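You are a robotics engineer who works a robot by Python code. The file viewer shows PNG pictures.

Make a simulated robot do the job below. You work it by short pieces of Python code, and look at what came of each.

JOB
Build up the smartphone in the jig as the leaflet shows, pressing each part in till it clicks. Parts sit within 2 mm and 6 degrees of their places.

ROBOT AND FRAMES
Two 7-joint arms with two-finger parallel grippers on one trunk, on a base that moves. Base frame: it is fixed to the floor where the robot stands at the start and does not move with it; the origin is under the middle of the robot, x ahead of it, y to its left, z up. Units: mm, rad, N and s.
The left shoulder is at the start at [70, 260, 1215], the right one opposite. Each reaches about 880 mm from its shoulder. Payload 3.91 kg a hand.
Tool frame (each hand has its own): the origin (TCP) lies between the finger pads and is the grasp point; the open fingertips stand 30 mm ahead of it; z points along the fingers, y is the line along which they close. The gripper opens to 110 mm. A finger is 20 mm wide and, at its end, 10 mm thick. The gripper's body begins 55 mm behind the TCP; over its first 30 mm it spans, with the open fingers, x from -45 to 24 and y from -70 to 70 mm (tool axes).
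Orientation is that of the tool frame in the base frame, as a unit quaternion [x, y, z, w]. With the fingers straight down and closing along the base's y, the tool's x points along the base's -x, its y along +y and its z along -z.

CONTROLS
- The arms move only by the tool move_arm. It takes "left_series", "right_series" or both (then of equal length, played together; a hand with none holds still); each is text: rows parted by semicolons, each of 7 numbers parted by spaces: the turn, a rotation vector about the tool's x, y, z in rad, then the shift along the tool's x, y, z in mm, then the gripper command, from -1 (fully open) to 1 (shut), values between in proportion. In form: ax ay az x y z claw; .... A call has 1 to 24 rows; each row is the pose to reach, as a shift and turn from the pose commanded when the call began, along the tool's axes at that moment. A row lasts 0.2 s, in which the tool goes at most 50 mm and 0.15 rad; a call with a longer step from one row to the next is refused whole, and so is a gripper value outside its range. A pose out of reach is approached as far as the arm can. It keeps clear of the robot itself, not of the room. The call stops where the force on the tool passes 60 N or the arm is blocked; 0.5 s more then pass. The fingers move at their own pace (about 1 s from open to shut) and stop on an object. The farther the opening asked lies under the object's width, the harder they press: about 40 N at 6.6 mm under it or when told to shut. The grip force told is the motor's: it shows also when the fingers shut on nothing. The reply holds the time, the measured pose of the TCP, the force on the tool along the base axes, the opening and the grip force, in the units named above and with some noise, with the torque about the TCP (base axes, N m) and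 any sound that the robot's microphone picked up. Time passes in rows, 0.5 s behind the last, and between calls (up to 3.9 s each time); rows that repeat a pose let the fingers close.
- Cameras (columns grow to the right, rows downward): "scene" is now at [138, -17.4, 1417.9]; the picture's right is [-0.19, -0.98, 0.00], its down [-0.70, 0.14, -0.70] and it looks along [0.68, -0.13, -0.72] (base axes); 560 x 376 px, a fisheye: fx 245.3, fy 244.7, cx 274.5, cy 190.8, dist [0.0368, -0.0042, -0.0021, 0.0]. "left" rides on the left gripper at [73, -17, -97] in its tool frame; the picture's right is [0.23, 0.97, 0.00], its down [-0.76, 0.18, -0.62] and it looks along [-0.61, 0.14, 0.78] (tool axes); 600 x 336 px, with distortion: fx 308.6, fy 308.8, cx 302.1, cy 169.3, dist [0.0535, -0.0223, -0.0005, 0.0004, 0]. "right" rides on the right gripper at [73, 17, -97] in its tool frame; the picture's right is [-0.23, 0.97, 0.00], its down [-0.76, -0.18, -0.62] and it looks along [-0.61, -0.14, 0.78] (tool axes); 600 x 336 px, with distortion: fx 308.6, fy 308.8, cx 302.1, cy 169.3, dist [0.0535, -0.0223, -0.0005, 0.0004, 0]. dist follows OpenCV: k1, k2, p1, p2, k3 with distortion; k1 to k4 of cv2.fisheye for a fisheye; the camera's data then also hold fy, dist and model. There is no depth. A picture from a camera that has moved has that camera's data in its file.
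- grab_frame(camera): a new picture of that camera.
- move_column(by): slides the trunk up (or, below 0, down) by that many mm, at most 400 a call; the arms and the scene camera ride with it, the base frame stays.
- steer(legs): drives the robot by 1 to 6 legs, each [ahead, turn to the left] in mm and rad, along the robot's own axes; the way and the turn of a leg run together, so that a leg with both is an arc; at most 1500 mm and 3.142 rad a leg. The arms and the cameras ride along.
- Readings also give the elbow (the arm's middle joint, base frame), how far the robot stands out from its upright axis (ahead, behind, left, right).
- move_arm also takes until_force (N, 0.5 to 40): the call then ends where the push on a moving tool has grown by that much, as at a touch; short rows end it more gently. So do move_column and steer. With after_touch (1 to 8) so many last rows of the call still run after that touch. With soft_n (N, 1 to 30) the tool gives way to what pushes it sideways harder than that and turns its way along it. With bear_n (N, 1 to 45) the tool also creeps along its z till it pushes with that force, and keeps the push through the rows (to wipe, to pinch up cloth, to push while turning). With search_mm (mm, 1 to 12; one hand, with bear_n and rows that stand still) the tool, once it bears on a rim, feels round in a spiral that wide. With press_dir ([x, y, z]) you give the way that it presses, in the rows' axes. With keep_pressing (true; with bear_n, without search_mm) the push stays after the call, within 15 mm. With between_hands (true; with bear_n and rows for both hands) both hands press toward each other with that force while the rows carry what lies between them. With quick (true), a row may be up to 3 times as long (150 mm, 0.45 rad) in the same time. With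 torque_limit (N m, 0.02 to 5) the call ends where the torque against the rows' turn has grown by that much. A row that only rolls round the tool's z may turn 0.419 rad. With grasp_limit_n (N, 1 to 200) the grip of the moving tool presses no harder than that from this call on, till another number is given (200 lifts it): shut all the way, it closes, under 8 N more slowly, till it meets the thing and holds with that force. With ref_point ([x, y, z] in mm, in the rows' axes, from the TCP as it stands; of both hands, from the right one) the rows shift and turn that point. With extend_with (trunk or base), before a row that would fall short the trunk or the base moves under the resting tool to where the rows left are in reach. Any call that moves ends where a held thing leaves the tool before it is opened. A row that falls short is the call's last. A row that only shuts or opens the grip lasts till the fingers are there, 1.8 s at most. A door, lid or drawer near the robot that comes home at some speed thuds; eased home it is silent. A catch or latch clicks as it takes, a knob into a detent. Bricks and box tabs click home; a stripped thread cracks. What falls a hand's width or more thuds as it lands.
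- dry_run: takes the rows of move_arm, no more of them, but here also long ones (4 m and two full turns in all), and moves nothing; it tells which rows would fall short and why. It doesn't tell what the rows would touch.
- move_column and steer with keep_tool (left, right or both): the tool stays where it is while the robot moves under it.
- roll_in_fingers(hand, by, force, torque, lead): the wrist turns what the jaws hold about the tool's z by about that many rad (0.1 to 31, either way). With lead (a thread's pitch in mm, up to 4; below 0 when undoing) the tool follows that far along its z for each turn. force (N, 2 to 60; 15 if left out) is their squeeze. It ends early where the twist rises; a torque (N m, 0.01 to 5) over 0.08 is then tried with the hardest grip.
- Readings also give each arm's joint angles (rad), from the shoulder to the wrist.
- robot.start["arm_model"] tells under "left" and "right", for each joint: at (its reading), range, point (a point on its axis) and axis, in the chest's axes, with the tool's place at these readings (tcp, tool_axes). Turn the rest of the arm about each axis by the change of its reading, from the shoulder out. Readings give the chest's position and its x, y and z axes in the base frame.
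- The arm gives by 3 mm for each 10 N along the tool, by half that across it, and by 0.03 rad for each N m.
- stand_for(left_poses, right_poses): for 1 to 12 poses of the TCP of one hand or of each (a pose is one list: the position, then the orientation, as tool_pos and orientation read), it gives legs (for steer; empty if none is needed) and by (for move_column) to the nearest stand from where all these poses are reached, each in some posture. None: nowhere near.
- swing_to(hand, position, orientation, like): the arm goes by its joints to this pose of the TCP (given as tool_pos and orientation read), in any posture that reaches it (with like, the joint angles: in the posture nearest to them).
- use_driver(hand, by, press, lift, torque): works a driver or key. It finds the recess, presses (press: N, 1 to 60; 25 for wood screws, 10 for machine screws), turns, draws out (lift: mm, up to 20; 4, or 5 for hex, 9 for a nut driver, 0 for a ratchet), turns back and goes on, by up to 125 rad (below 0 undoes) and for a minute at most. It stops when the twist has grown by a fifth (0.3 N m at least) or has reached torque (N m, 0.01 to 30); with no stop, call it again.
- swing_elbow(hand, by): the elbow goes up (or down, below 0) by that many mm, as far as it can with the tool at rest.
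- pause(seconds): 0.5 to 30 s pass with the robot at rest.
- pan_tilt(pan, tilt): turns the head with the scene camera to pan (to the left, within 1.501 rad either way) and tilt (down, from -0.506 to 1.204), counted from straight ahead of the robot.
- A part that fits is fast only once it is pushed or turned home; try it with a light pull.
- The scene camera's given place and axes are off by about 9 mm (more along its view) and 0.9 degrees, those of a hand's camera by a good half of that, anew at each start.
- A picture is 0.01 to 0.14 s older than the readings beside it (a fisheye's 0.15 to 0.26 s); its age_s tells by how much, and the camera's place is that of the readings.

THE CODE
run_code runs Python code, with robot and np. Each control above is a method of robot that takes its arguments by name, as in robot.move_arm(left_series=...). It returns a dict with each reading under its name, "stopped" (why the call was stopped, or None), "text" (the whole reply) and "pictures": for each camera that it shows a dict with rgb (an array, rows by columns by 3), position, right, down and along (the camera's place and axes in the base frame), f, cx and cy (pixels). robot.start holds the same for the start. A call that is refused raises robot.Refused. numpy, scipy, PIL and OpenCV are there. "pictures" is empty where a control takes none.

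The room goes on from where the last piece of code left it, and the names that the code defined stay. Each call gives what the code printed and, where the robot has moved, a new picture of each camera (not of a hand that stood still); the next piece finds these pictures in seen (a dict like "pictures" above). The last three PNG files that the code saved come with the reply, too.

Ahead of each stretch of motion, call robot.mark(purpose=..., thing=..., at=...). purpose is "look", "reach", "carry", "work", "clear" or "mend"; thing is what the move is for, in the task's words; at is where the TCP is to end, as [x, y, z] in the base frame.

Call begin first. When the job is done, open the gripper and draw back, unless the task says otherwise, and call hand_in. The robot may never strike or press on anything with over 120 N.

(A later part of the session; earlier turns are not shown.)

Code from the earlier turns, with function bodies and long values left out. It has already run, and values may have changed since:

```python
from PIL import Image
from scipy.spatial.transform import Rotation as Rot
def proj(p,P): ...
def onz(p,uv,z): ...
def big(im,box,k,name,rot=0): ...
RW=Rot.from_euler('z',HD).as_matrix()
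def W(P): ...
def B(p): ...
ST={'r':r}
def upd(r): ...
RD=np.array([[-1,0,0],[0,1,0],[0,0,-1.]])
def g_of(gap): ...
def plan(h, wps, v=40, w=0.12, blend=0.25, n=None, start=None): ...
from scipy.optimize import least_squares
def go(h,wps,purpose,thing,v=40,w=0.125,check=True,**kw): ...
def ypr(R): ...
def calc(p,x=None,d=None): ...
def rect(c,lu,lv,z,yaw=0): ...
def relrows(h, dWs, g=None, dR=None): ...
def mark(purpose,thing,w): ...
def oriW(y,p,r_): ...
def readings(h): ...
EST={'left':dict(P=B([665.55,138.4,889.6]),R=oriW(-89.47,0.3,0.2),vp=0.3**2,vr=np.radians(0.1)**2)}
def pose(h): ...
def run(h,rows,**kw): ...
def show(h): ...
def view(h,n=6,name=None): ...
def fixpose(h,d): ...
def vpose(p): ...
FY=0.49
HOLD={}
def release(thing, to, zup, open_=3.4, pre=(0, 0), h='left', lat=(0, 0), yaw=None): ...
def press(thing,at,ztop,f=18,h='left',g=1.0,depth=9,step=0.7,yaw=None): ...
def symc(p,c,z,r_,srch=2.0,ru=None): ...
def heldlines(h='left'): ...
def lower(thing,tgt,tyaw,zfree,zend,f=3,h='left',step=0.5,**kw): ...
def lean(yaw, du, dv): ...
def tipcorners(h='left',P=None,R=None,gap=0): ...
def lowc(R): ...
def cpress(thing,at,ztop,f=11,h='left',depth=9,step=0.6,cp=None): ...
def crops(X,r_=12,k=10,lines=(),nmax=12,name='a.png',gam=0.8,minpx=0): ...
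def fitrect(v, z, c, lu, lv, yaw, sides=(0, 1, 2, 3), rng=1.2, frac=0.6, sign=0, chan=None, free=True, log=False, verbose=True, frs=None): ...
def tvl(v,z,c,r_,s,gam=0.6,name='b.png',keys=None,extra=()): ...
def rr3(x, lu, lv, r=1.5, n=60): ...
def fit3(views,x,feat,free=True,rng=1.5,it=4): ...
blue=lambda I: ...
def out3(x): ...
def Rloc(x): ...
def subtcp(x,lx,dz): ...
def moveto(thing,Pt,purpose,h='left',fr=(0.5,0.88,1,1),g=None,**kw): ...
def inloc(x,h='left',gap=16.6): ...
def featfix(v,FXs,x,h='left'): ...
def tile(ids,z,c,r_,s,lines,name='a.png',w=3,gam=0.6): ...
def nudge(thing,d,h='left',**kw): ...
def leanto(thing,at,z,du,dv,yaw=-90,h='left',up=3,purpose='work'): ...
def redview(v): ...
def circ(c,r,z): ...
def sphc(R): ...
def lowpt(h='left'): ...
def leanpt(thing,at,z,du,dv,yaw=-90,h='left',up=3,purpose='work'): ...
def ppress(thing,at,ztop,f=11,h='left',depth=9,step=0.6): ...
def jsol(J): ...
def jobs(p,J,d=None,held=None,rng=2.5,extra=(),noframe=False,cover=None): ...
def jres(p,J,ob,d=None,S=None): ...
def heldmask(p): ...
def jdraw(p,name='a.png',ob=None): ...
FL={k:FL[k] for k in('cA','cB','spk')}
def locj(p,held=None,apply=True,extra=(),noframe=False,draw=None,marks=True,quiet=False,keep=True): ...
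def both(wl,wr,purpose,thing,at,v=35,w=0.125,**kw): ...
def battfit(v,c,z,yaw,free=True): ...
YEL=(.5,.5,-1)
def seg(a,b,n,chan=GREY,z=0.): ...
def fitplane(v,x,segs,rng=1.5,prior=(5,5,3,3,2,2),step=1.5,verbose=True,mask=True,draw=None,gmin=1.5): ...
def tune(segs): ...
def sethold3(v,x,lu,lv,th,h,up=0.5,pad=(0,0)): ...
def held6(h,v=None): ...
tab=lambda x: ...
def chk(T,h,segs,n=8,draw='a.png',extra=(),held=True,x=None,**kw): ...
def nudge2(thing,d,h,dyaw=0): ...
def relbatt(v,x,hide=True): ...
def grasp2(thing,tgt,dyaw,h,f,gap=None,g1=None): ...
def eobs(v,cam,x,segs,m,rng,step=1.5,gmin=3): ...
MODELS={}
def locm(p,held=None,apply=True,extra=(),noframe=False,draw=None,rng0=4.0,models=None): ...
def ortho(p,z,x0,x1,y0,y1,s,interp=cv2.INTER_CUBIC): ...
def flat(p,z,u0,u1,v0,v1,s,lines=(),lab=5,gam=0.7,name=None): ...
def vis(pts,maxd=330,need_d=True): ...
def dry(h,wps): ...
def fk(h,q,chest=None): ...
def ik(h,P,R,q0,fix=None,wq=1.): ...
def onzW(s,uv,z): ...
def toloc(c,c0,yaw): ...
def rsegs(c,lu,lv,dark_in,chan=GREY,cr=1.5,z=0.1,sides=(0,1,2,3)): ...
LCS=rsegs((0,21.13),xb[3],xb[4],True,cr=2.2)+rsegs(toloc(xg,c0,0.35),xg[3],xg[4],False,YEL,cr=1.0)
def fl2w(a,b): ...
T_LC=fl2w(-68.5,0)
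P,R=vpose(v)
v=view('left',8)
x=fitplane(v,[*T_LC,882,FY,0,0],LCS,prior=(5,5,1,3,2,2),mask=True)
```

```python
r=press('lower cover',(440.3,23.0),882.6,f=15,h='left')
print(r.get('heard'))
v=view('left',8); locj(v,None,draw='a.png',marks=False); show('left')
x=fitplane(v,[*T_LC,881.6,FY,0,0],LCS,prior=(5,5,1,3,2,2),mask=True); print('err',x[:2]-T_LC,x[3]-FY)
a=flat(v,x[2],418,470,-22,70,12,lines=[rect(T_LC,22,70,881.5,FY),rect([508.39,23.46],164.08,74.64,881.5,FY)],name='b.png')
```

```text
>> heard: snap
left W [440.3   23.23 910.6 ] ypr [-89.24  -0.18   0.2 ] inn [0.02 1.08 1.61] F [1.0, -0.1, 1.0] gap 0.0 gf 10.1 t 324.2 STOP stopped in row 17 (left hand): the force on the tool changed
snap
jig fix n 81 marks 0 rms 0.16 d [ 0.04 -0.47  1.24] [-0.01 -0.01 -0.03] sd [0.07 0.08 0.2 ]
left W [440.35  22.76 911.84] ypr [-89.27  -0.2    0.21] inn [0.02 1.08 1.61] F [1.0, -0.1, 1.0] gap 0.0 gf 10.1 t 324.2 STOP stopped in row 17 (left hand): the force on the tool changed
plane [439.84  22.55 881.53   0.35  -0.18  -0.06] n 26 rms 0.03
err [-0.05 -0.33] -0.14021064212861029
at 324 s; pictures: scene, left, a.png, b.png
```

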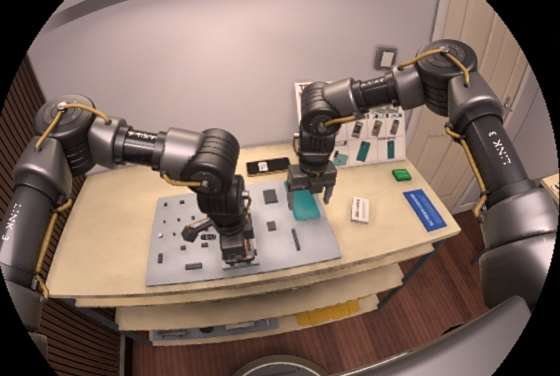

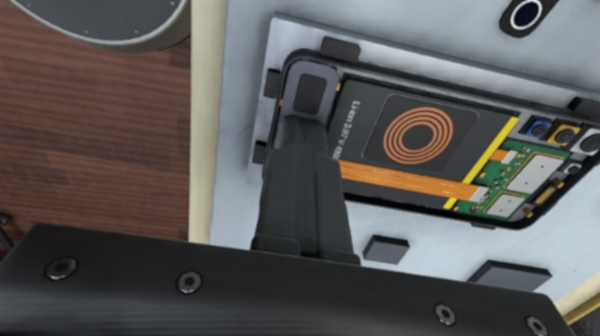

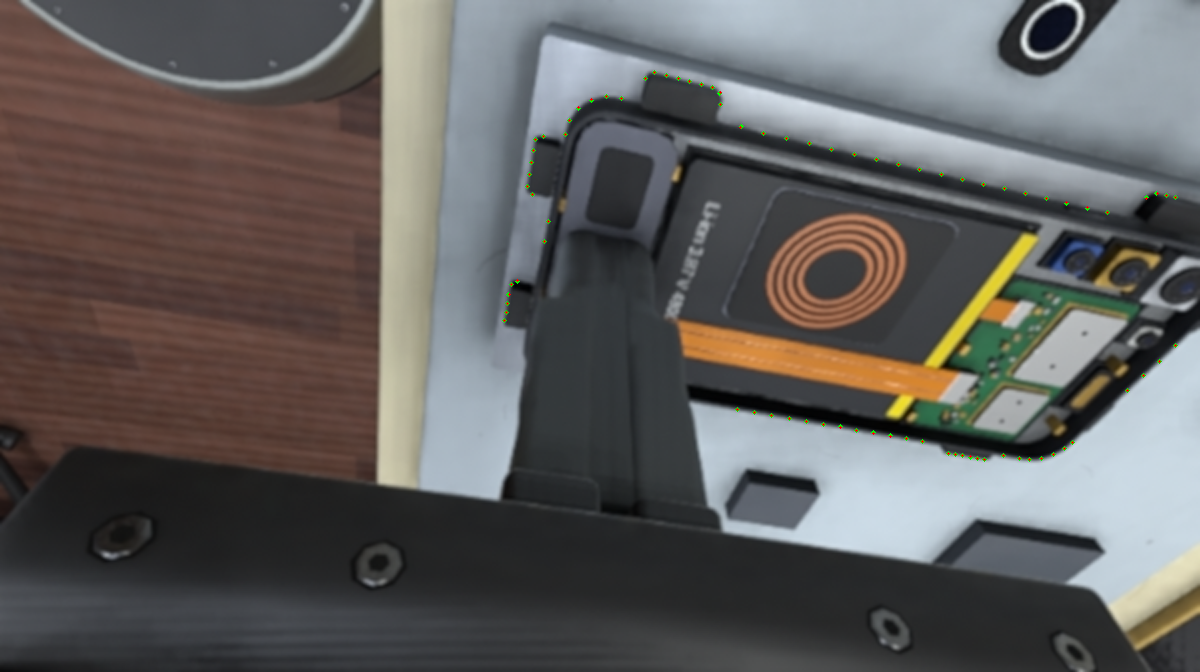

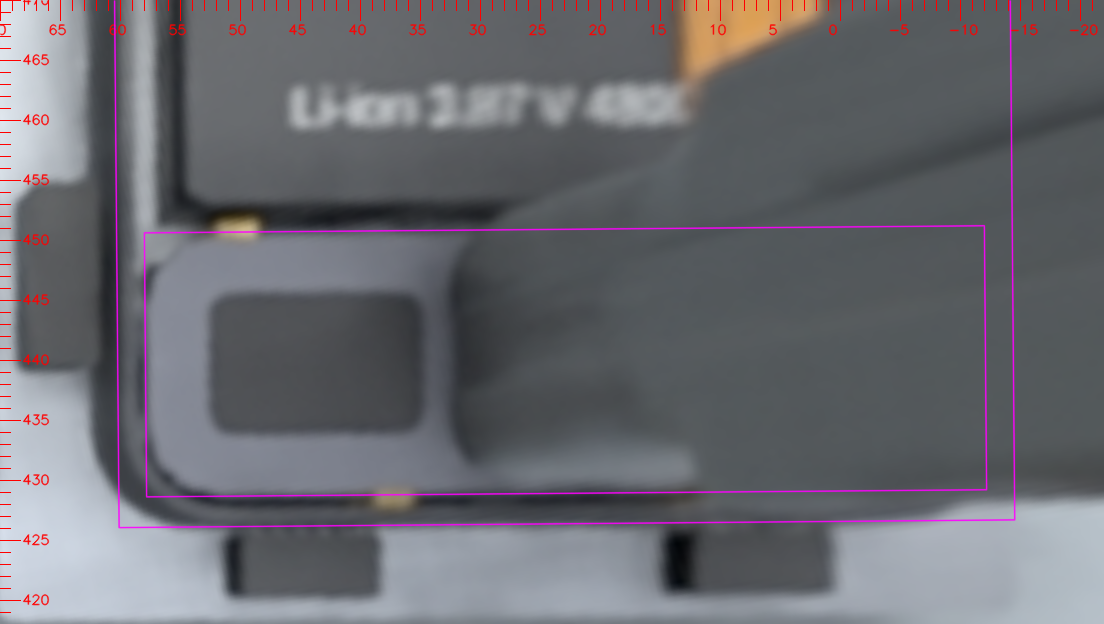

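```python
for k in('spk','mot','red'): FL.pop(k,None)
MODELS_L={'lc':(list(x),LCS)}
p=W(pose('left')[0])
wps=[(B([p[0],p[1],922]),None,None),(B([p[0]+15,p[1],930]),None,None),(B([596,28,928]),oriW(-89.5,0,0),g_of(61)),(B([612,29.1,920]),None,None)]
print(dry('left',wps+[(B([612,29.1,894]),None,None)]))
r=go('left',wps,'reach','upper cover',v=35,grasp_limit_n=10)
if r is not None:
    mark('reach','upper cover',[672,29.1,920])
    b0=np.array(ST['robot x, y, heading']); r=robot.steer(legs=[[60,0]]); upd(r); print(r['text'])
    b1=np.array(ST['robot x, y, heading']); print(b0,b1)
```

```text
every row is in reach
left W [611.41  29.6  920.15] ypr [-89.64  -0.15   0.05] inn [-0.89  0.76  0.22] F [0.2, 0.5, 0.6] gap 60.9 gf 0.1 t 326.0 
time_s: 327.7
left_tool_pos: [820.3, -221.0, 919.2]
left_orientation: [0.827, 0.562, -0.001, 0.001]
left_wrist_force: [0.1, -0.5, 0.7]
left_moment: [0.0, -0.03, 0.04]
left_finger_gap: 60.9
left_grasp_force: 0.0
left_joint angles: [1.747, -0.122, -2.15, 1.035, -1.121, 0.452, 1.211]
left_elbow: [719.1, -12.1, 1258.1]
right_tool_pos: [685.8, -391.6, 933.5]
right_orientation: [0.982, -0.187, 0.001, -0.001]
right_wrist_force: [0.2, 0.9, 0.2]
right_moment: [-0.02, -0.02, 0.01]
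right_finger_gap: 88.8
right_grasp_force: 0.0
right_joint angles: [1.901, 0.307, -2.211, 1.665, -1.005, 0.264, -0.243]
right_elbow: [504.7, -504.1, 1310.0]
trunk travel left (down, up): [-718.0, 222.0]
robot x, y, heading: [241.8, -21.2, -0.379]
stands out: [668.0, 284.0, 323.0, 428.0]
chest position: [239.9, -22.0, 1207.3]
chest axes: [[0.9292, -0.3696, 0.0001], [0.3696, 0.9292, 0.0001], [-0.0001, -0.0001, 1.0]]
head pan, tilt: [-0.195, 0.801]
[183.2   -1.5   -0.38] [241.8  -21.2   -0.38]
at 328 s; pictures: scene, right, left
```

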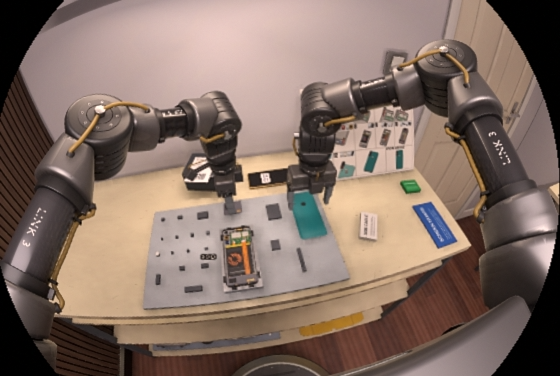

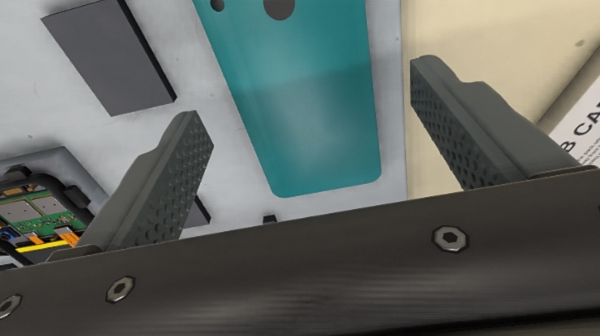

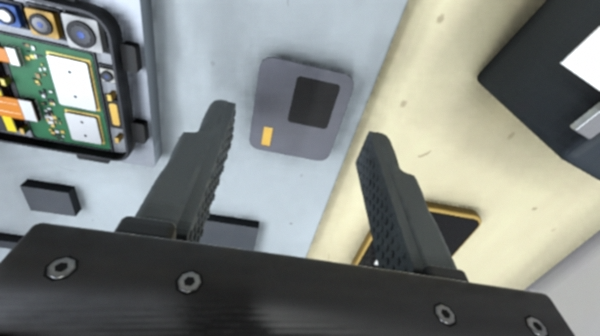

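```python
for h in('left','right'):
    e=EST[h]; Pp=e['P']+RW@np.array([60.,0,0]); rs=readings(h); Pm=np.mean([x[0] for x in rs],0); Rm=Rot.from_matrix([x[1] for x in rs]).mean().as_matrix()
    print(h,W(Pp),W(Pm),ypr(e['R']),ypr(Rm))
    e['P']=0.35*Pp+0.65*Pm; e['R']=Rot.from_matrix([e['R'],Rm]).mean().as_matrix(); e['vp']=0.6**2; e['vr']=np.radians(.1)**2
v=view('left',8,'uc1'); locj(v,None,draw='a.png'); show('left')
vuc=v
a=flat(v,868,640,704,-6,64,13,name='b.png')
```

```text
left [671.41  29.6  920.15] [672.22  30.31 918.91] [-89.64  -0.15   0.05] [-89.86  -0.16  -0.12]
right [ 611.81 -177.31  934.3 ] [ 611.55 -177.75  933.56] [-179.68    0.15   -0.11] [-179.88    0.18   -0.16]
jig fix n 40 marks 1 rms 0.25 d [ 1.19 -0.01 -1.23] [0.01 0.01 0.31] sd [0.18 0.31 0.44]
left W [673.13  30.05 918.11] ypr [-89.44  -0.15  -0.04] inn [-0.89  0.76  0.22] F [0.1, -0.5, 0.7] gap 60.9 gf 0.0 t 327.7
at 328 s; pictures: a.png, b.png
```

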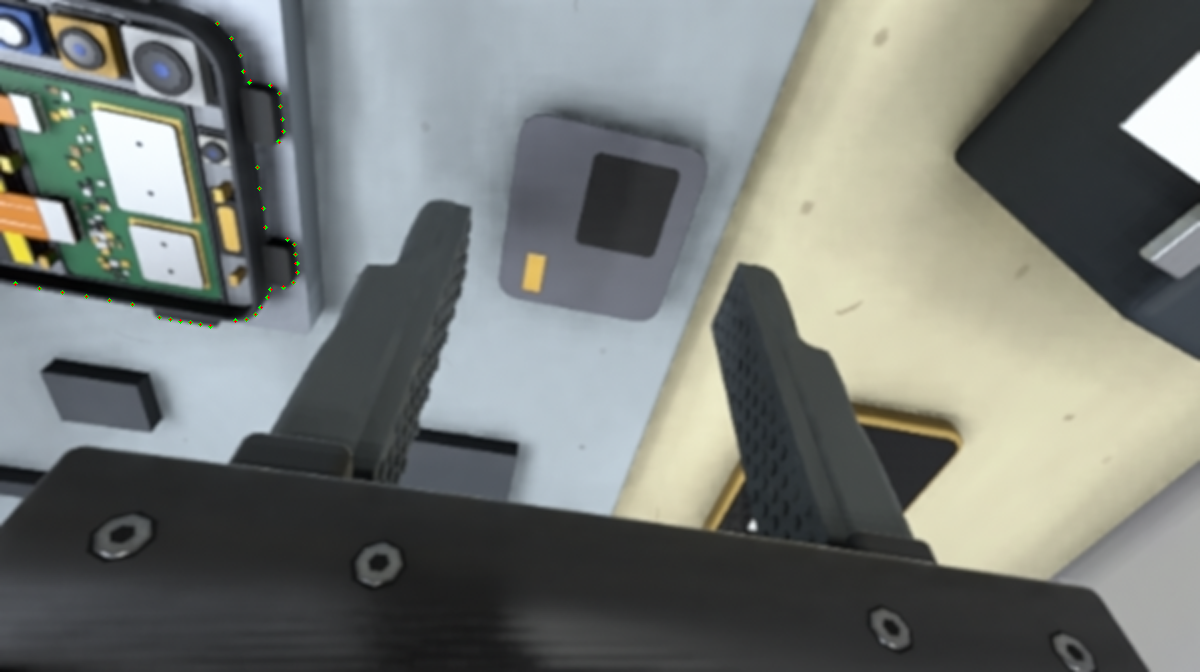

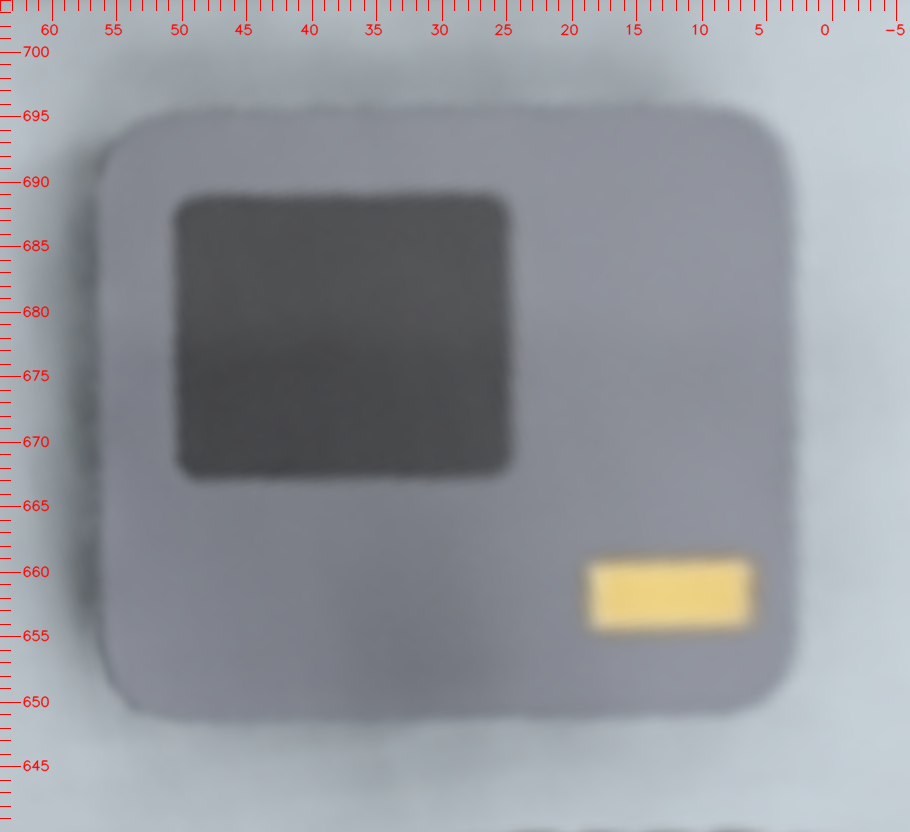

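```python
for z in(867.5,868,868.5):
    xb=fitrect(v,z+.1,(678.2,37.5),22,26,0.4,sign=-1,frac=0.8)
xb=fitrect(v,868.1,(678.2,37.5),22,26,0.4,sign=-1,frac=0.8)
xg=fitrect(v,868.1,(658.2,12.3),5,12,0.4,sign=1,frac=0.7,chan=(1,0.3,-1))
xo=fitrect(v,868,(672.2,29.5),47,53.5,0.4,sides=(0,2,3),sign=-1,frac=0.7)
xl=fitrect(v,868,(672.2,29.5),47,53.5,0.4,sides=(1,),sign=1,frac=0.7,free=False)
xr=fitrect(v,868,(672.2,29.5),47,53.5,0.4,sides=(3,),sign=-1,frac=0.7,free=False)
print('left edge',xl[1]+26.75,'right edge',xr[1]-26.75)
Image.fromarray(flat(v,868,640,704,-6,64,13,gam=0.7,lines=[rect([xo[0],(xl[1]+xr[1])/2],47,53.5,868,xb[2])])).save('a.png')
```

```text
rect c [678.17  37.41] yaw 0.54 size [22.   25.98] n [17 14 17 14] rms 0.04
rect c [678.09  37.65] yaw 0.54 size [21.92 25.89] n [17 14 17 14] rms 0.03
rect c [678.01  37.89] yaw 0.54 size [21.85 25.8 ] n [17 14 17 14] rms 0.03
rect c [678.09  37.65] yaw 0.54 size [21.92 25.89] n [17 14 17 14] rms 0.03
rect c [658.26  12.46] yaw 1.22 size [ 4.96 12.11] n [7 4 7 4] rms 0.02
rect c [672.25  29.42] yaw 0.63 size [47.52 53.5 ] n [31  0 31 27] rms 0.09
rect c [672.2   29.46] yaw 0.62 size [47.  53.5] n [ 0 27  0  0] rms 0.07
rect c [672.2   29.42] yaw 0.50 size [47.  53.5] n [ 0  0  0 27] rms 0.05
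left edge 56.213257560007804 right edge 2.6703771002905725
at 328 s; pictures: a.png
```

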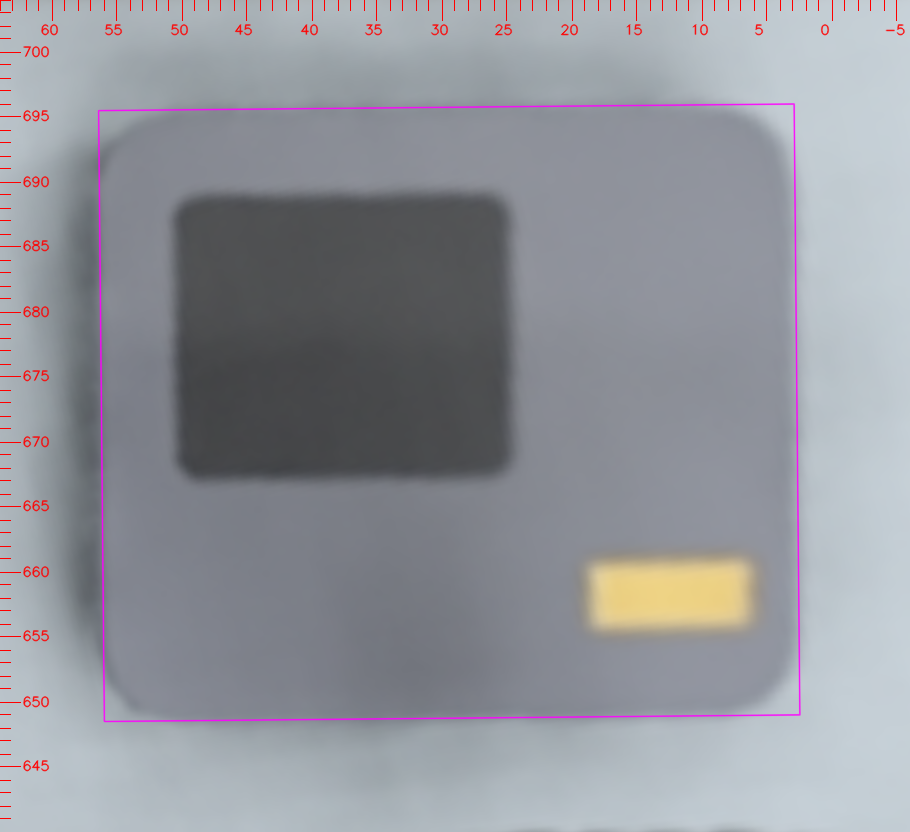

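```python
z0=867.6
xb=fitrect(v,z0+.05,(678.2,37.5),22,26,0.5,sign=-1,frac=0.8); xg=fitrect(v,z0+.05,(658.2,12.3),5,12,0.5,sign=1,frac=0.7,chan=(1,0.3,-1))
xo=fitrect(v,z0,(672.2,29.3),47.5,53.5,0.5,sides=(0,2,3),sign=-1,frac=0.7); xl=fitrect(v,z0,(672.2,29.3),47.5,53.5,0.5,sides=(1,),sign=1,frac=0.7,free=False); xr=fitrect(v,z0,(672.2,29.3),47.5,53.5,0.5,sides=(3,),sign=-1,frac=0.7,free=False)
c0=np.array([xo[0],(xl[1]+xr[1])/2]); print(c0,toloc(xb,c0,.55),toloc(xg,c0,.55))
UCS=rsegs(toloc(xb,c0,.55),xb[3],xb[4],True,cr=2.2,z=.05)+rsegs(toloc(xg,c0,.55),xg[3],xg[4],False,YEL,cr=1.0,z=.05)
r=grasp2('upper cover',[c0[0],c0[1],896.5],0,'left',9,g1=56)
v=view('left',8,'uc2'); d=locj(v,None,draw='a.png',apply=False); show('left')
x=fitplane(v,[*c0,z0,.55,0,0],UCS,prior=(5,5,2,3,2,2),draw='b.png',rng=2.5)
print(W(vpose(v)[0]))
```

```text
rect c [678.16  37.43] yaw 0.54 size [21.99 25.97] n [17 14 17 14] rms 0.04
rect c [658.27  12.17] yaw 1.22 size [ 4.97 12.15] n [7 4 7 4] rms 0.02
rect c [672.3   29.14] yaw 0.63 size [47.65 53.5 ] n [31  0 31 27] rms 0.09
rect c [672.2   29.32] yaw 0.63 size [47.5 53.5] n [ 0 27  0  0] rms 0.07
rect c [672.2   29.13] yaw 0.51 size [47.5 53.5] n [ 0  0  0 27] rms 0.05
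[672.3   29.23] [5.94 8.15] [-14.19 -16.92]
!! big innovation [-2.1   0.18  3.51]
left W [670.41  29.39 899.66] ypr [-89.51  -0.15  -0.06] inn [-2.1   0.18  3.51] F [0.3, 0.4, 4.9] gap 16.2 gf 5.5 t 333.7 
jig fix n 40 marks 1 rms 0.29 d [-0.16 -0.22  0.32] [ 0.01 -0.01  0.13] sd [0.14 0.25 0.33]
left W [670.41  29.39 899.66] ypr [-89.51  -0.15  -0.06] inn [-2.1   0.18  3.51] F [0.3, 0.4, 4.9] gap 16.2 gf 5.5 t 333.7 
plane [672.47  31.7  874.34   2.67  24.     3.34] n 20 rms 0.32
[670.25  29.17 899.98]
at 334 s; pictures: scene, left, a.png, b.png
```

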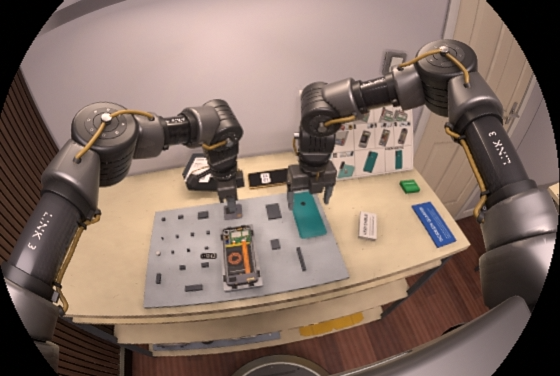

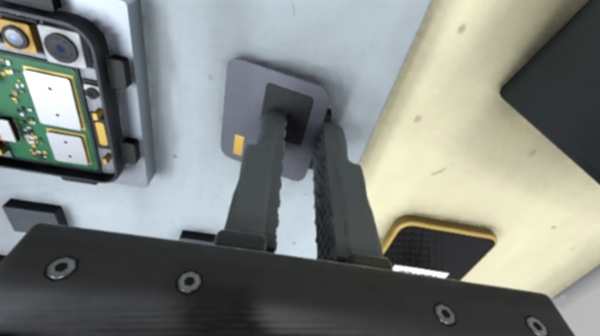

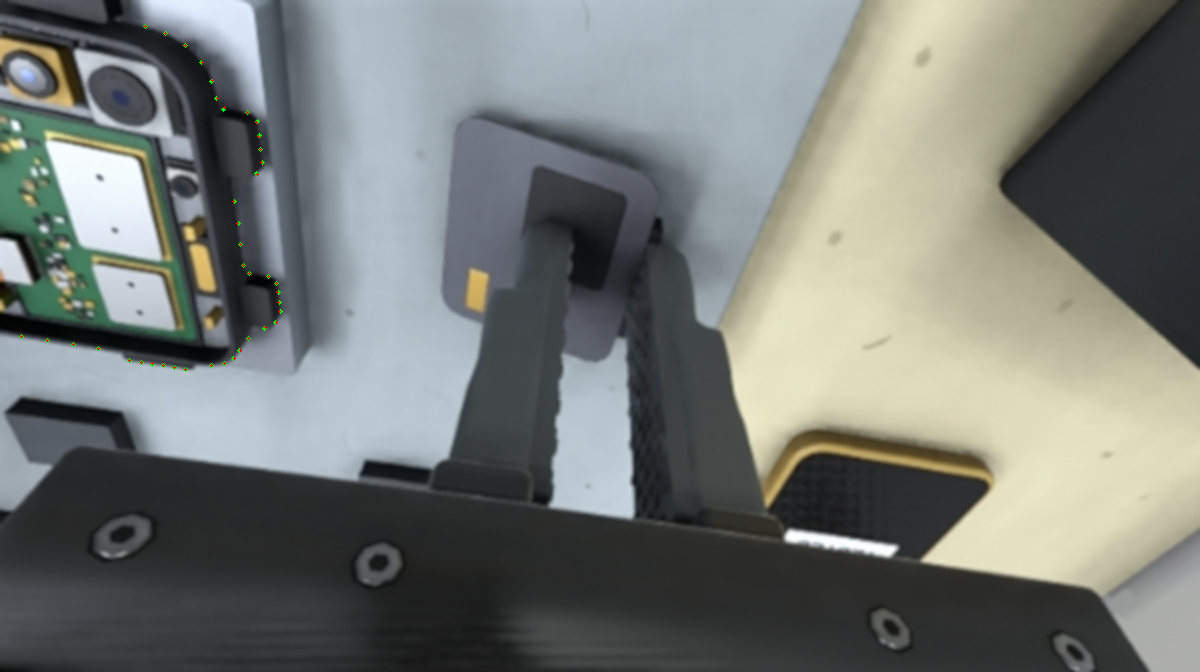

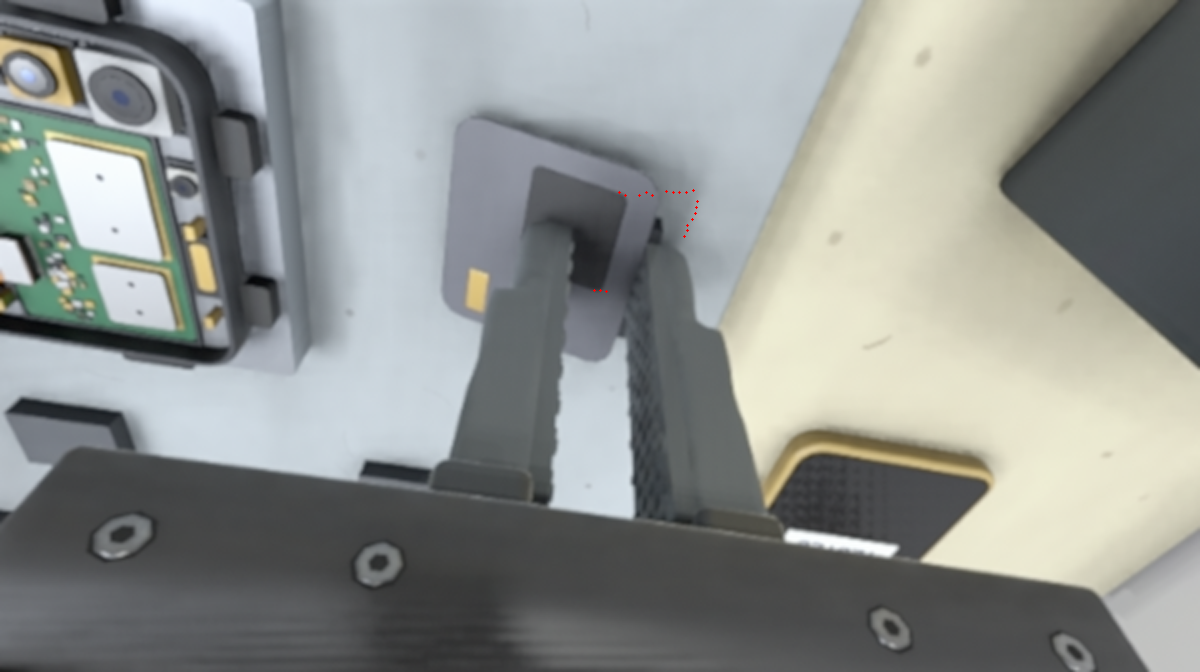

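```python
v=view('left',8,'uc3'); d=locj(v,None,apply=True); show('left')
cam=calc(v)
Lp=np.array([[-5.06+.6,21.13-.6,0],[16.94-.6,21.13-.6,0],[16.94-.6,-4.85+.6,0],[-16.7,-10.85,0],[-11.7,-10.85,0],[-16.7,-23,0]]); U=(np.array([[538,167],[626,196],[602,290],[470,268],[489,271],[464,309]])-.5)/2
s=least_squares(lambda y:(proj(cam,Lp@Rloc(y).T+y[:3])-U).ravel(),[655,29,867,0,0,0]); print(s.x,s.fun.round(1))
UCO=rsegs((0,0),47.5,53.5,True,cr=7,z=0)
x=fitplane(v,s.x,UCS+UCO,prior=(5,5,5,5,5,5),draw='a.png',rng=1.5); print(fitplane.res)
for a in(-23.75,23.75):
    for b in(-26.75,26.75): print(a,b,Rloc(x)@[a,b,0]+x[:3])
big(v['rgb'],(200,40,380,200),6,'b.png')
print(ST['left_finger_gap'],ST['left_joint angles'],ST['left_moment'])
```

```text
jig fix n 40 marks 1 rms 0.31 d [-0.45 -0.25  0.28] [ 0.01 -0.01  0.13] sd [0.14 0.25 0.32]
left W [669.96  29.13 899.94] ypr [-89.38  -0.14  -0.05] inn [-2.1   0.18  3.51] F [0.3, 0.4, 4.9] gap 16.2 gf 5.5 t 333.7 
[655.44  28.85 867.2    0.21 -13.79  -1.62] [-0.1 -0.5  0.6  0.1 -0.8 -0.4  0.   0.  -0.1  1.8  0.4 -1. ]
plane [655.15  29.22 868.01   0.34 -14.44  -0.09] n 72 rms 0.06
{np.int64(0): (np.float64(-0.01), 15), np.int64(1): (np.float64(-0.01), 12), np.int64(2): (np.float64(-0.01), 6), np.int64(3): (np.float64(-0.03), 2), np.int64(5): (np.float64(-0.09), 1), np.int64(6): (np.float64(-0.04), 5), np.int64(8): (np.float64(0.16), 3), np.int64(10): (np.float64(-0.0), 27), np.int64(11): (np.float64(-0.01), 1)}
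-23.75 -26.75 [632.3    2.34 862.13]
-23.75 26.75 [632.    55.84 862.05]
23.75 -26.75 [678.29   2.61 873.98]
23.75 26.75 [678.    56.11 873.89]
16.2 [1.709, -0.127, -2.157, 1.014, -1.107, 0.429, 1.208] [0.02, 0.11, 0.01]
at 337 s; pictures: a.png, b.png
```

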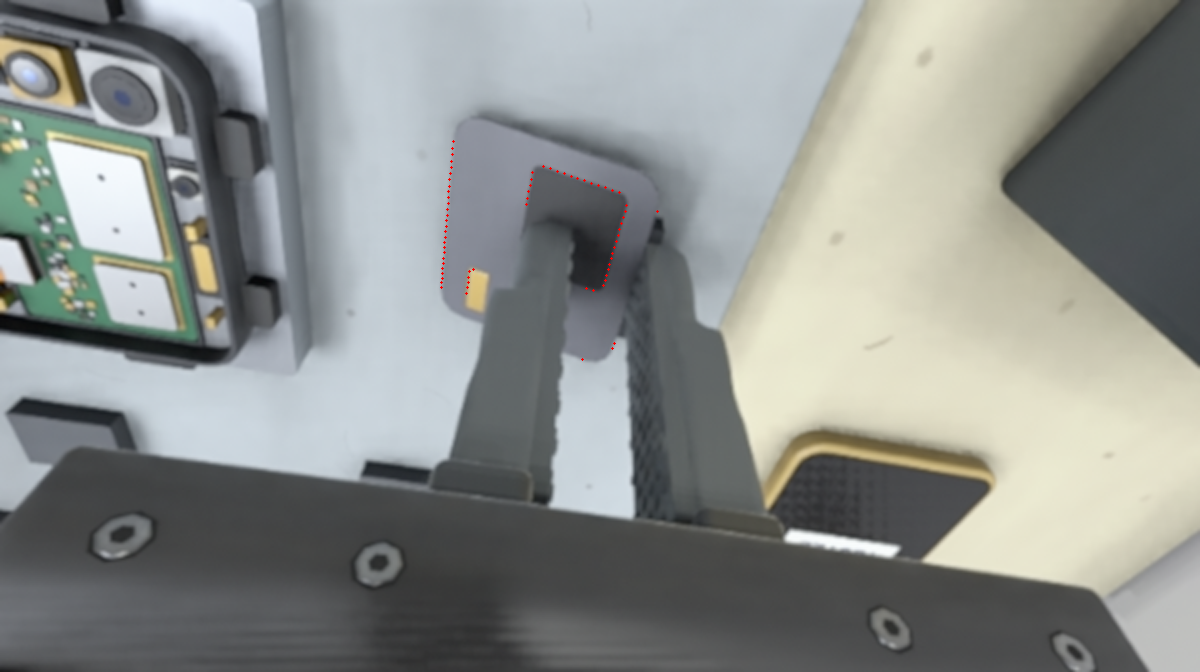

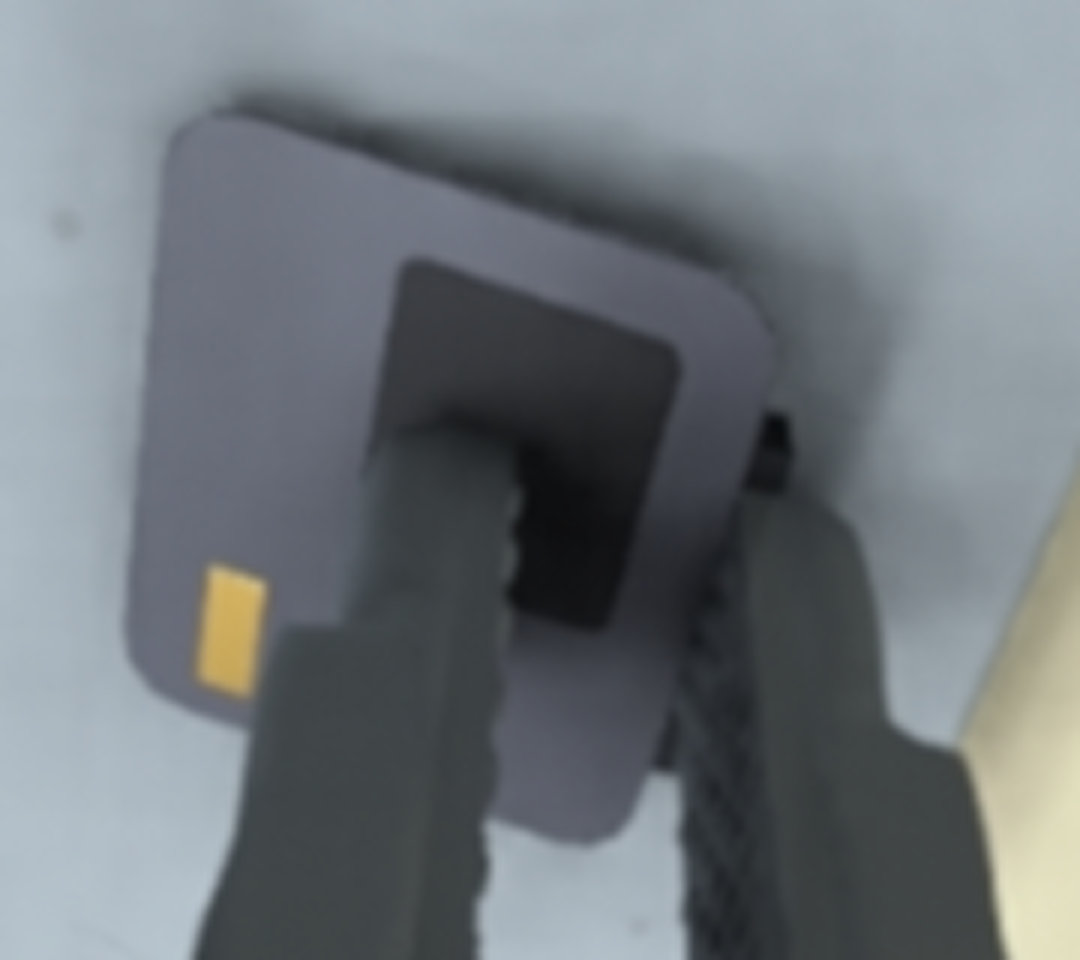

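```python
xu=x.copy(); T_UC=fl2w(55.75,-8.25); print(T_UC)
Rg=RW@Rloc([0,0,0,0.4,-14.4,0])@Rot.from_euler('z',180,degrees=True).as_matrix()@RD
n=Rloc(xu)[:,2]; Ph=xu[:3]+n*45; p=W(pose('left')[0])
wps=[(B(p+[0,0,10]),None,g_of(20)),(B(p+[-3,0,22]),None,g_of(30)),(B(xu[:3]+n*56),Rg,g_of(68)),(B(Ph),None,None)]
print(dry('left',wps+[(B(xu[:3]+n*28),None,None),(B(xu[:3]+n*56),None,None),(B([*T_UC,925]),oriW(180.5,0,0),None),(B([*T_UC,910]),None,None)]))
rows=plan('left',wps,v=30,w=0.125)
g20=g_of(20)
pre=relrows('left',[[0,0,0.3],[0,0,1.5],[0,0,4]],g=[g20]*3)
print(len(rows)); print(np.round(rows,2))
```

```text
[564.21  15.69]
every row is in reach
16
[[ -0.     0.     0.    -0.02  -0.78 -10.36   0.63]
 [ -0.01   0.01   0.06  -0.01  -4.   -21.97   0.43]
 [ -0.02   0.02   0.18   0.02  -5.94 -22.03   0.38]
 [ -0.04   0.04   0.29   0.05  -7.86 -22.05   0.32]
 [ -0.05   0.05   0.41   0.08  -9.79 -22.07   0.27]
 [ -0.07   0.07   0.53   0.11 -11.71 -22.09   0.22]
 [ -0.08   0.08   0.64   0.14 -13.64 -22.11   0.17]
 [ -0.1    0.1    0.76   0.16 -15.56 -22.13   0.12]
 [ -0.11   0.11   0.88   0.19 -17.49 -22.15   0.07]
 [ -0.13   0.13   1.     0.22 -19.41 -22.18   0.02]
 [ -0.14   0.14   1.11   0.25 -21.34 -22.2   -0.04]
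 [ -0.15   0.16   1.23   0.28 -23.26 -22.22  -0.09]
 [ -0.17   0.17   1.35   0.3  -25.19 -22.24  -0.14]
 [ -0.18   0.19   1.46   0.33 -27.11 -22.26  -0.19]
 [ -0.2    0.2    1.57   0.35 -27.8  -18.97  -0.24]
 [ -0.2    0.2    1.57   0.35 -26.04 -11.63  -0.24]]
at 339 s; pictures: scene
```

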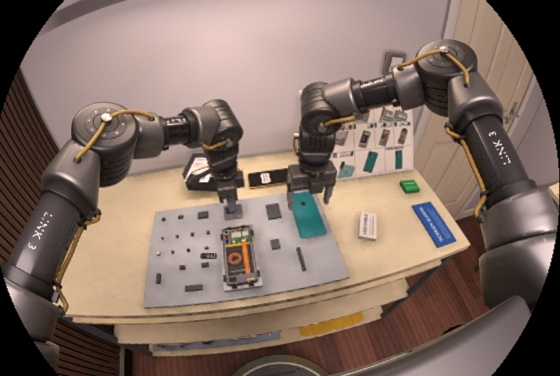

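```python
mark('mend','upper cover',Ph)
r=run('left',np.vstack([pre,rows]),grasp_limit_n=12); show('left')
e=EST['left']; rs=readings('left'); Pm=np.mean([q[0] for q in rs],0); e['P']=0.3*e['P']+0.7*Pm
v=view('left',8,'uc4'); d=locj(v,None,draw='a.png',apply=False); show('left')
x=fitplane(v,xu,UCS+UCO,prior=(5,5,2,3,2,2),draw='b.png',rng=2.5); print(fitplane.res)
```

```text
left W [643.65  30.1  910.23] ypr [-179.93   14.35    0.08] inn [-0.51  1.61 -2.51] F [0.8, -0.7, -0.7] gap 67.7 gf 0.0 t 344.2 
jig fix n 22 marks 0 rms 0.33 d [ 0.73 -0.89  1.15] [-0.01  0.   -0.02] sd [0.36 0.25 0.56]
left W [643.49  30.61 909.43] ypr [-179.93   14.35    0.08] inn [-0.51  1.61 -2.51] F [0.8, -0.7, -0.7] gap 67.7 gf 0.0 t 344.2 
plane [656.09  30.01 871.1   -0.08   0.18   1.83] n 152 rms 0.36
{np.int64(0): (np.float64(0.44), 15), np.int64(1): (np.float64(0.25), 12), np.int64(2): (np.float64(-0.08), 15), np.int64(3): (np.float64(0.06), 12), np.int64(4): (np.float64(0.06), 7), np.int64(5): (np.float64(-0.02), 2), np.int64(6): (np.float64(0.04), 7), np.int64(7): (np.float64(-0.13), 2), np.int64(8): (np.float64(-0.65), 25), np.int64(9): (np.float64(-0.25), 5), np.int64(10): (np.float64(0.02), 27), np.int64(11): (np.float64(0.0), 23)}
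at 344 s; pictures: scene, left, a.png, b.png
```

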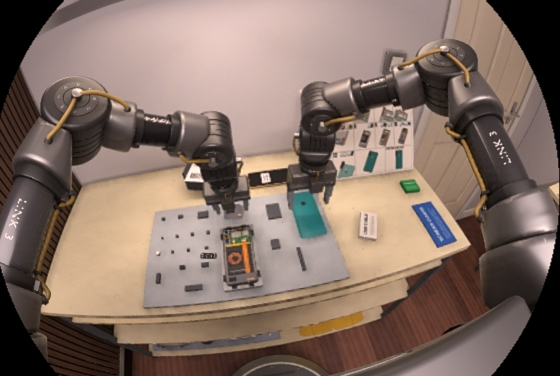

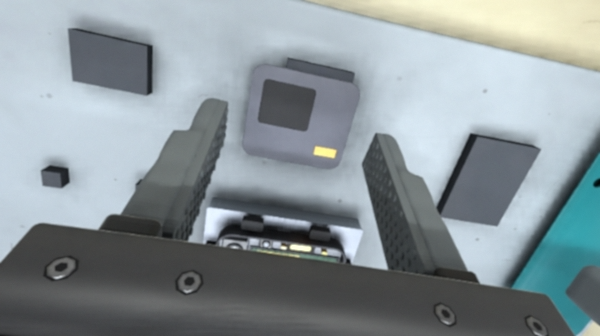

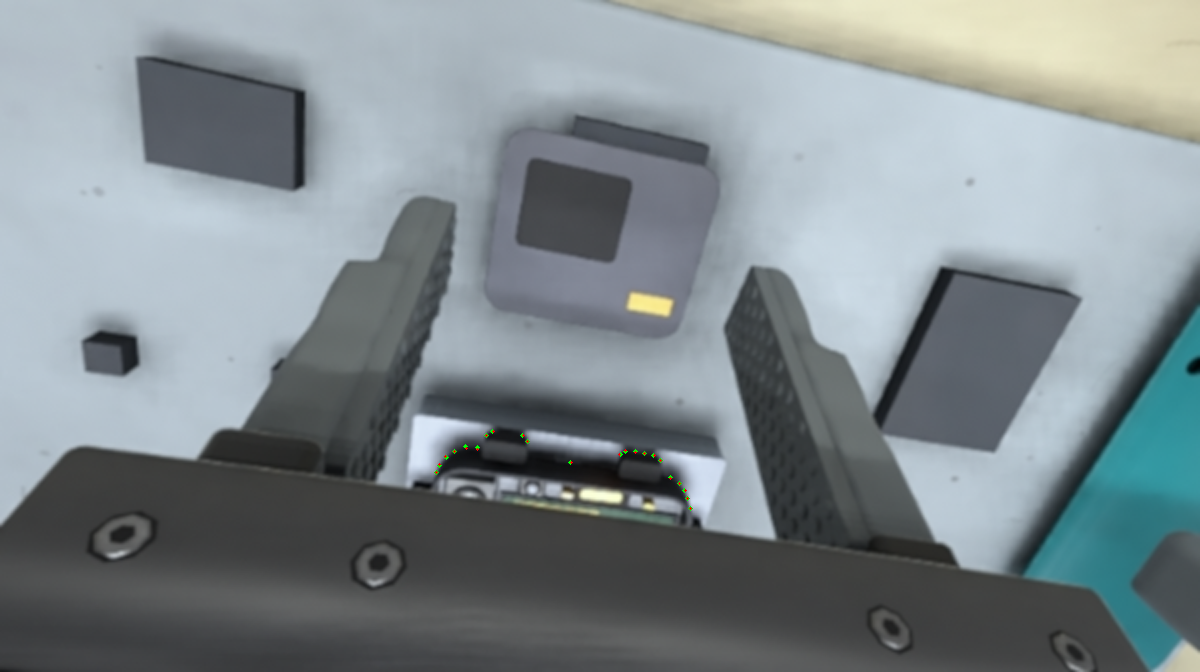

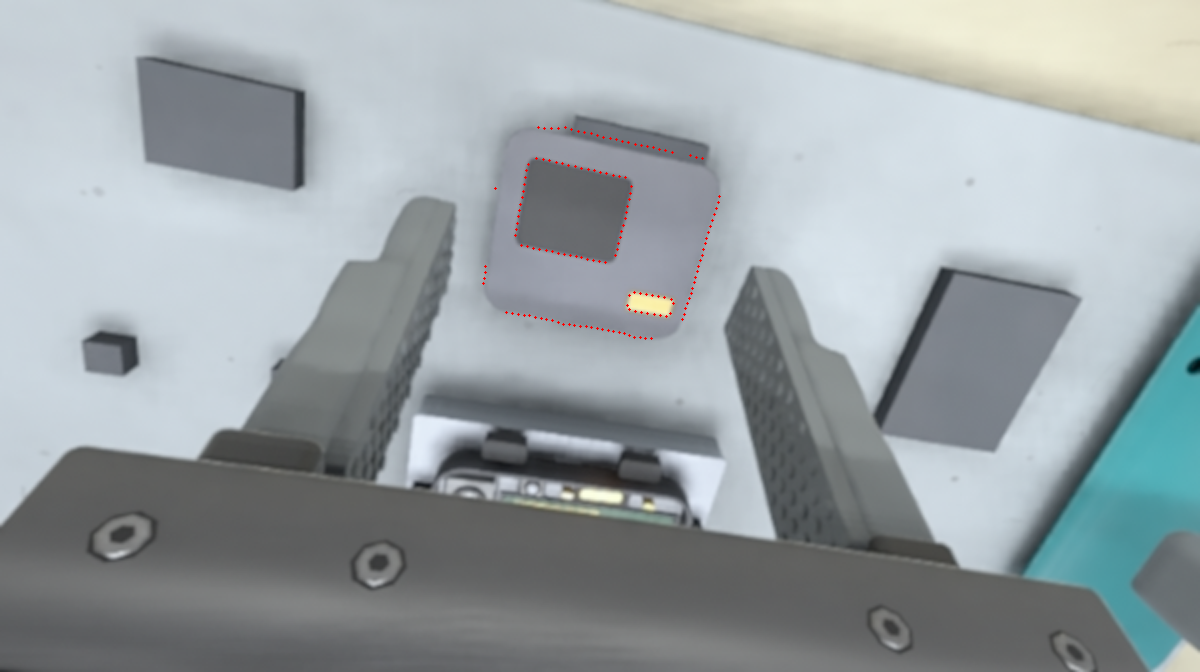

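```python
fixpose('left',v['d']); show('left')
SG=UCS+[UCO[2],UCO[3],UCO[1],seg((23.75,-14),(23.75,6),(1,0))]
for x0 in(xu,[654,29.3,868.5,0.4,0,0]):
    x=fitplane(v,x0,SG,prior=(5,5,5,5,10,5),draw='a.png',rng=1.5); print({int(k):(float(a),b) for k,(a,b) in fitplane.res.items()})
x=fitplane(v,xu,UCS,prior=(5,5,5,5,10,5),rng=1.5)
cam=calc(v)
print('stand far corners',onz(cam,np.array([[577,117],[708,147]])/2,867.8))
```

```text
left W [644.22  29.72 910.58] ypr [-179.94   14.35    0.09] inn [-0.51  1.61 -2.51] F [0.8, -0.7, -0.7] gap 67.7 gf 0.0 t 344.2 
plane [655.36  29.81 869.36   0.02  -0.45   0.07] n 141 rms 0.18
{0: (-0.02, 15), 1: (0.01, 12), 2: (0.05, 15), 3: (0.02, 12), 4: (0.3, 7), 5: (-0.08, 2), 6: (-0.13, 7), 7: (-0.05, 2), 8: (-0.09, 27), 9: (-0.05, 23), 10: (-0.55, 5), 11: (-0.31, 14)}
plane [655.36  29.81 869.36   0.02  -0.44   0.07] n 141 rms 0.18
{0: (-0.02, 15), 1: (0.01, 12), 2: (0.05, 15), 3: (0.02, 12), 4: (0.3, 7), 5: (-0.09, 2), 6: (-0.13, 7), 7: (-0.05, 2), 8: (-0.09, 27), 9: (-0.05, 23), 10: (-0.56, 5), 11: (-0.31, 14)}
plane [655.39  29.79 869.14   0.15  -0.39   0.53] n 72 rms 0.05
stand far corners [[683.06  41.23 867.8 ]
 [683.2    8.71 867.8 ]]
at 344 s; pictures: a.png
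```

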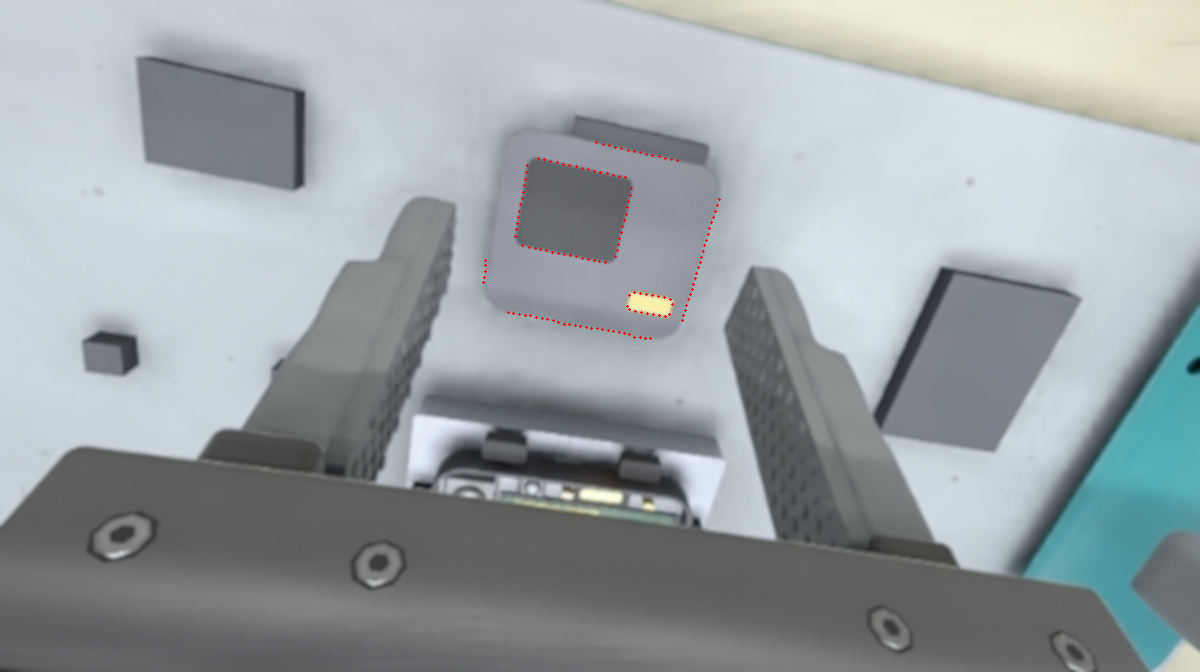

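```python
x=np.array([655.38,29.8,869.2,0.15,0,0])
r=go('left',[(B([654.5,29.8,905]),oriW(180.2,0,0),g_of(63)),(B([655.4,29.8,899]),None,None),(B([655.4,29.8,897.5]),None,None)],'mend','upper cover',v=8)
v=view('left',8,'uc5')
x=fitplane(v,x,UCS,prior=(5,5,5,5,1,1),rng=2.5,draw='a.png'); P,R=vpose(v); print('rel',x[:3]-W(P)+[0,0,30])
```

```text
left W [655.81  29.88 897.3 ] ypr [-179.79   -0.05   -0.03] inn [ 1.45  0.28 -0.69] F [0.1, 0.2, -0.5] gap 64.6 gf 0.1 t 345.5 
plane [655.37  29.24 869.    -0.24  -0.29   0.08] n 72 rms 0.15
rel [-0.44 -0.64  1.7 ]
at 346 s; pictures: scene, left, a.png
```

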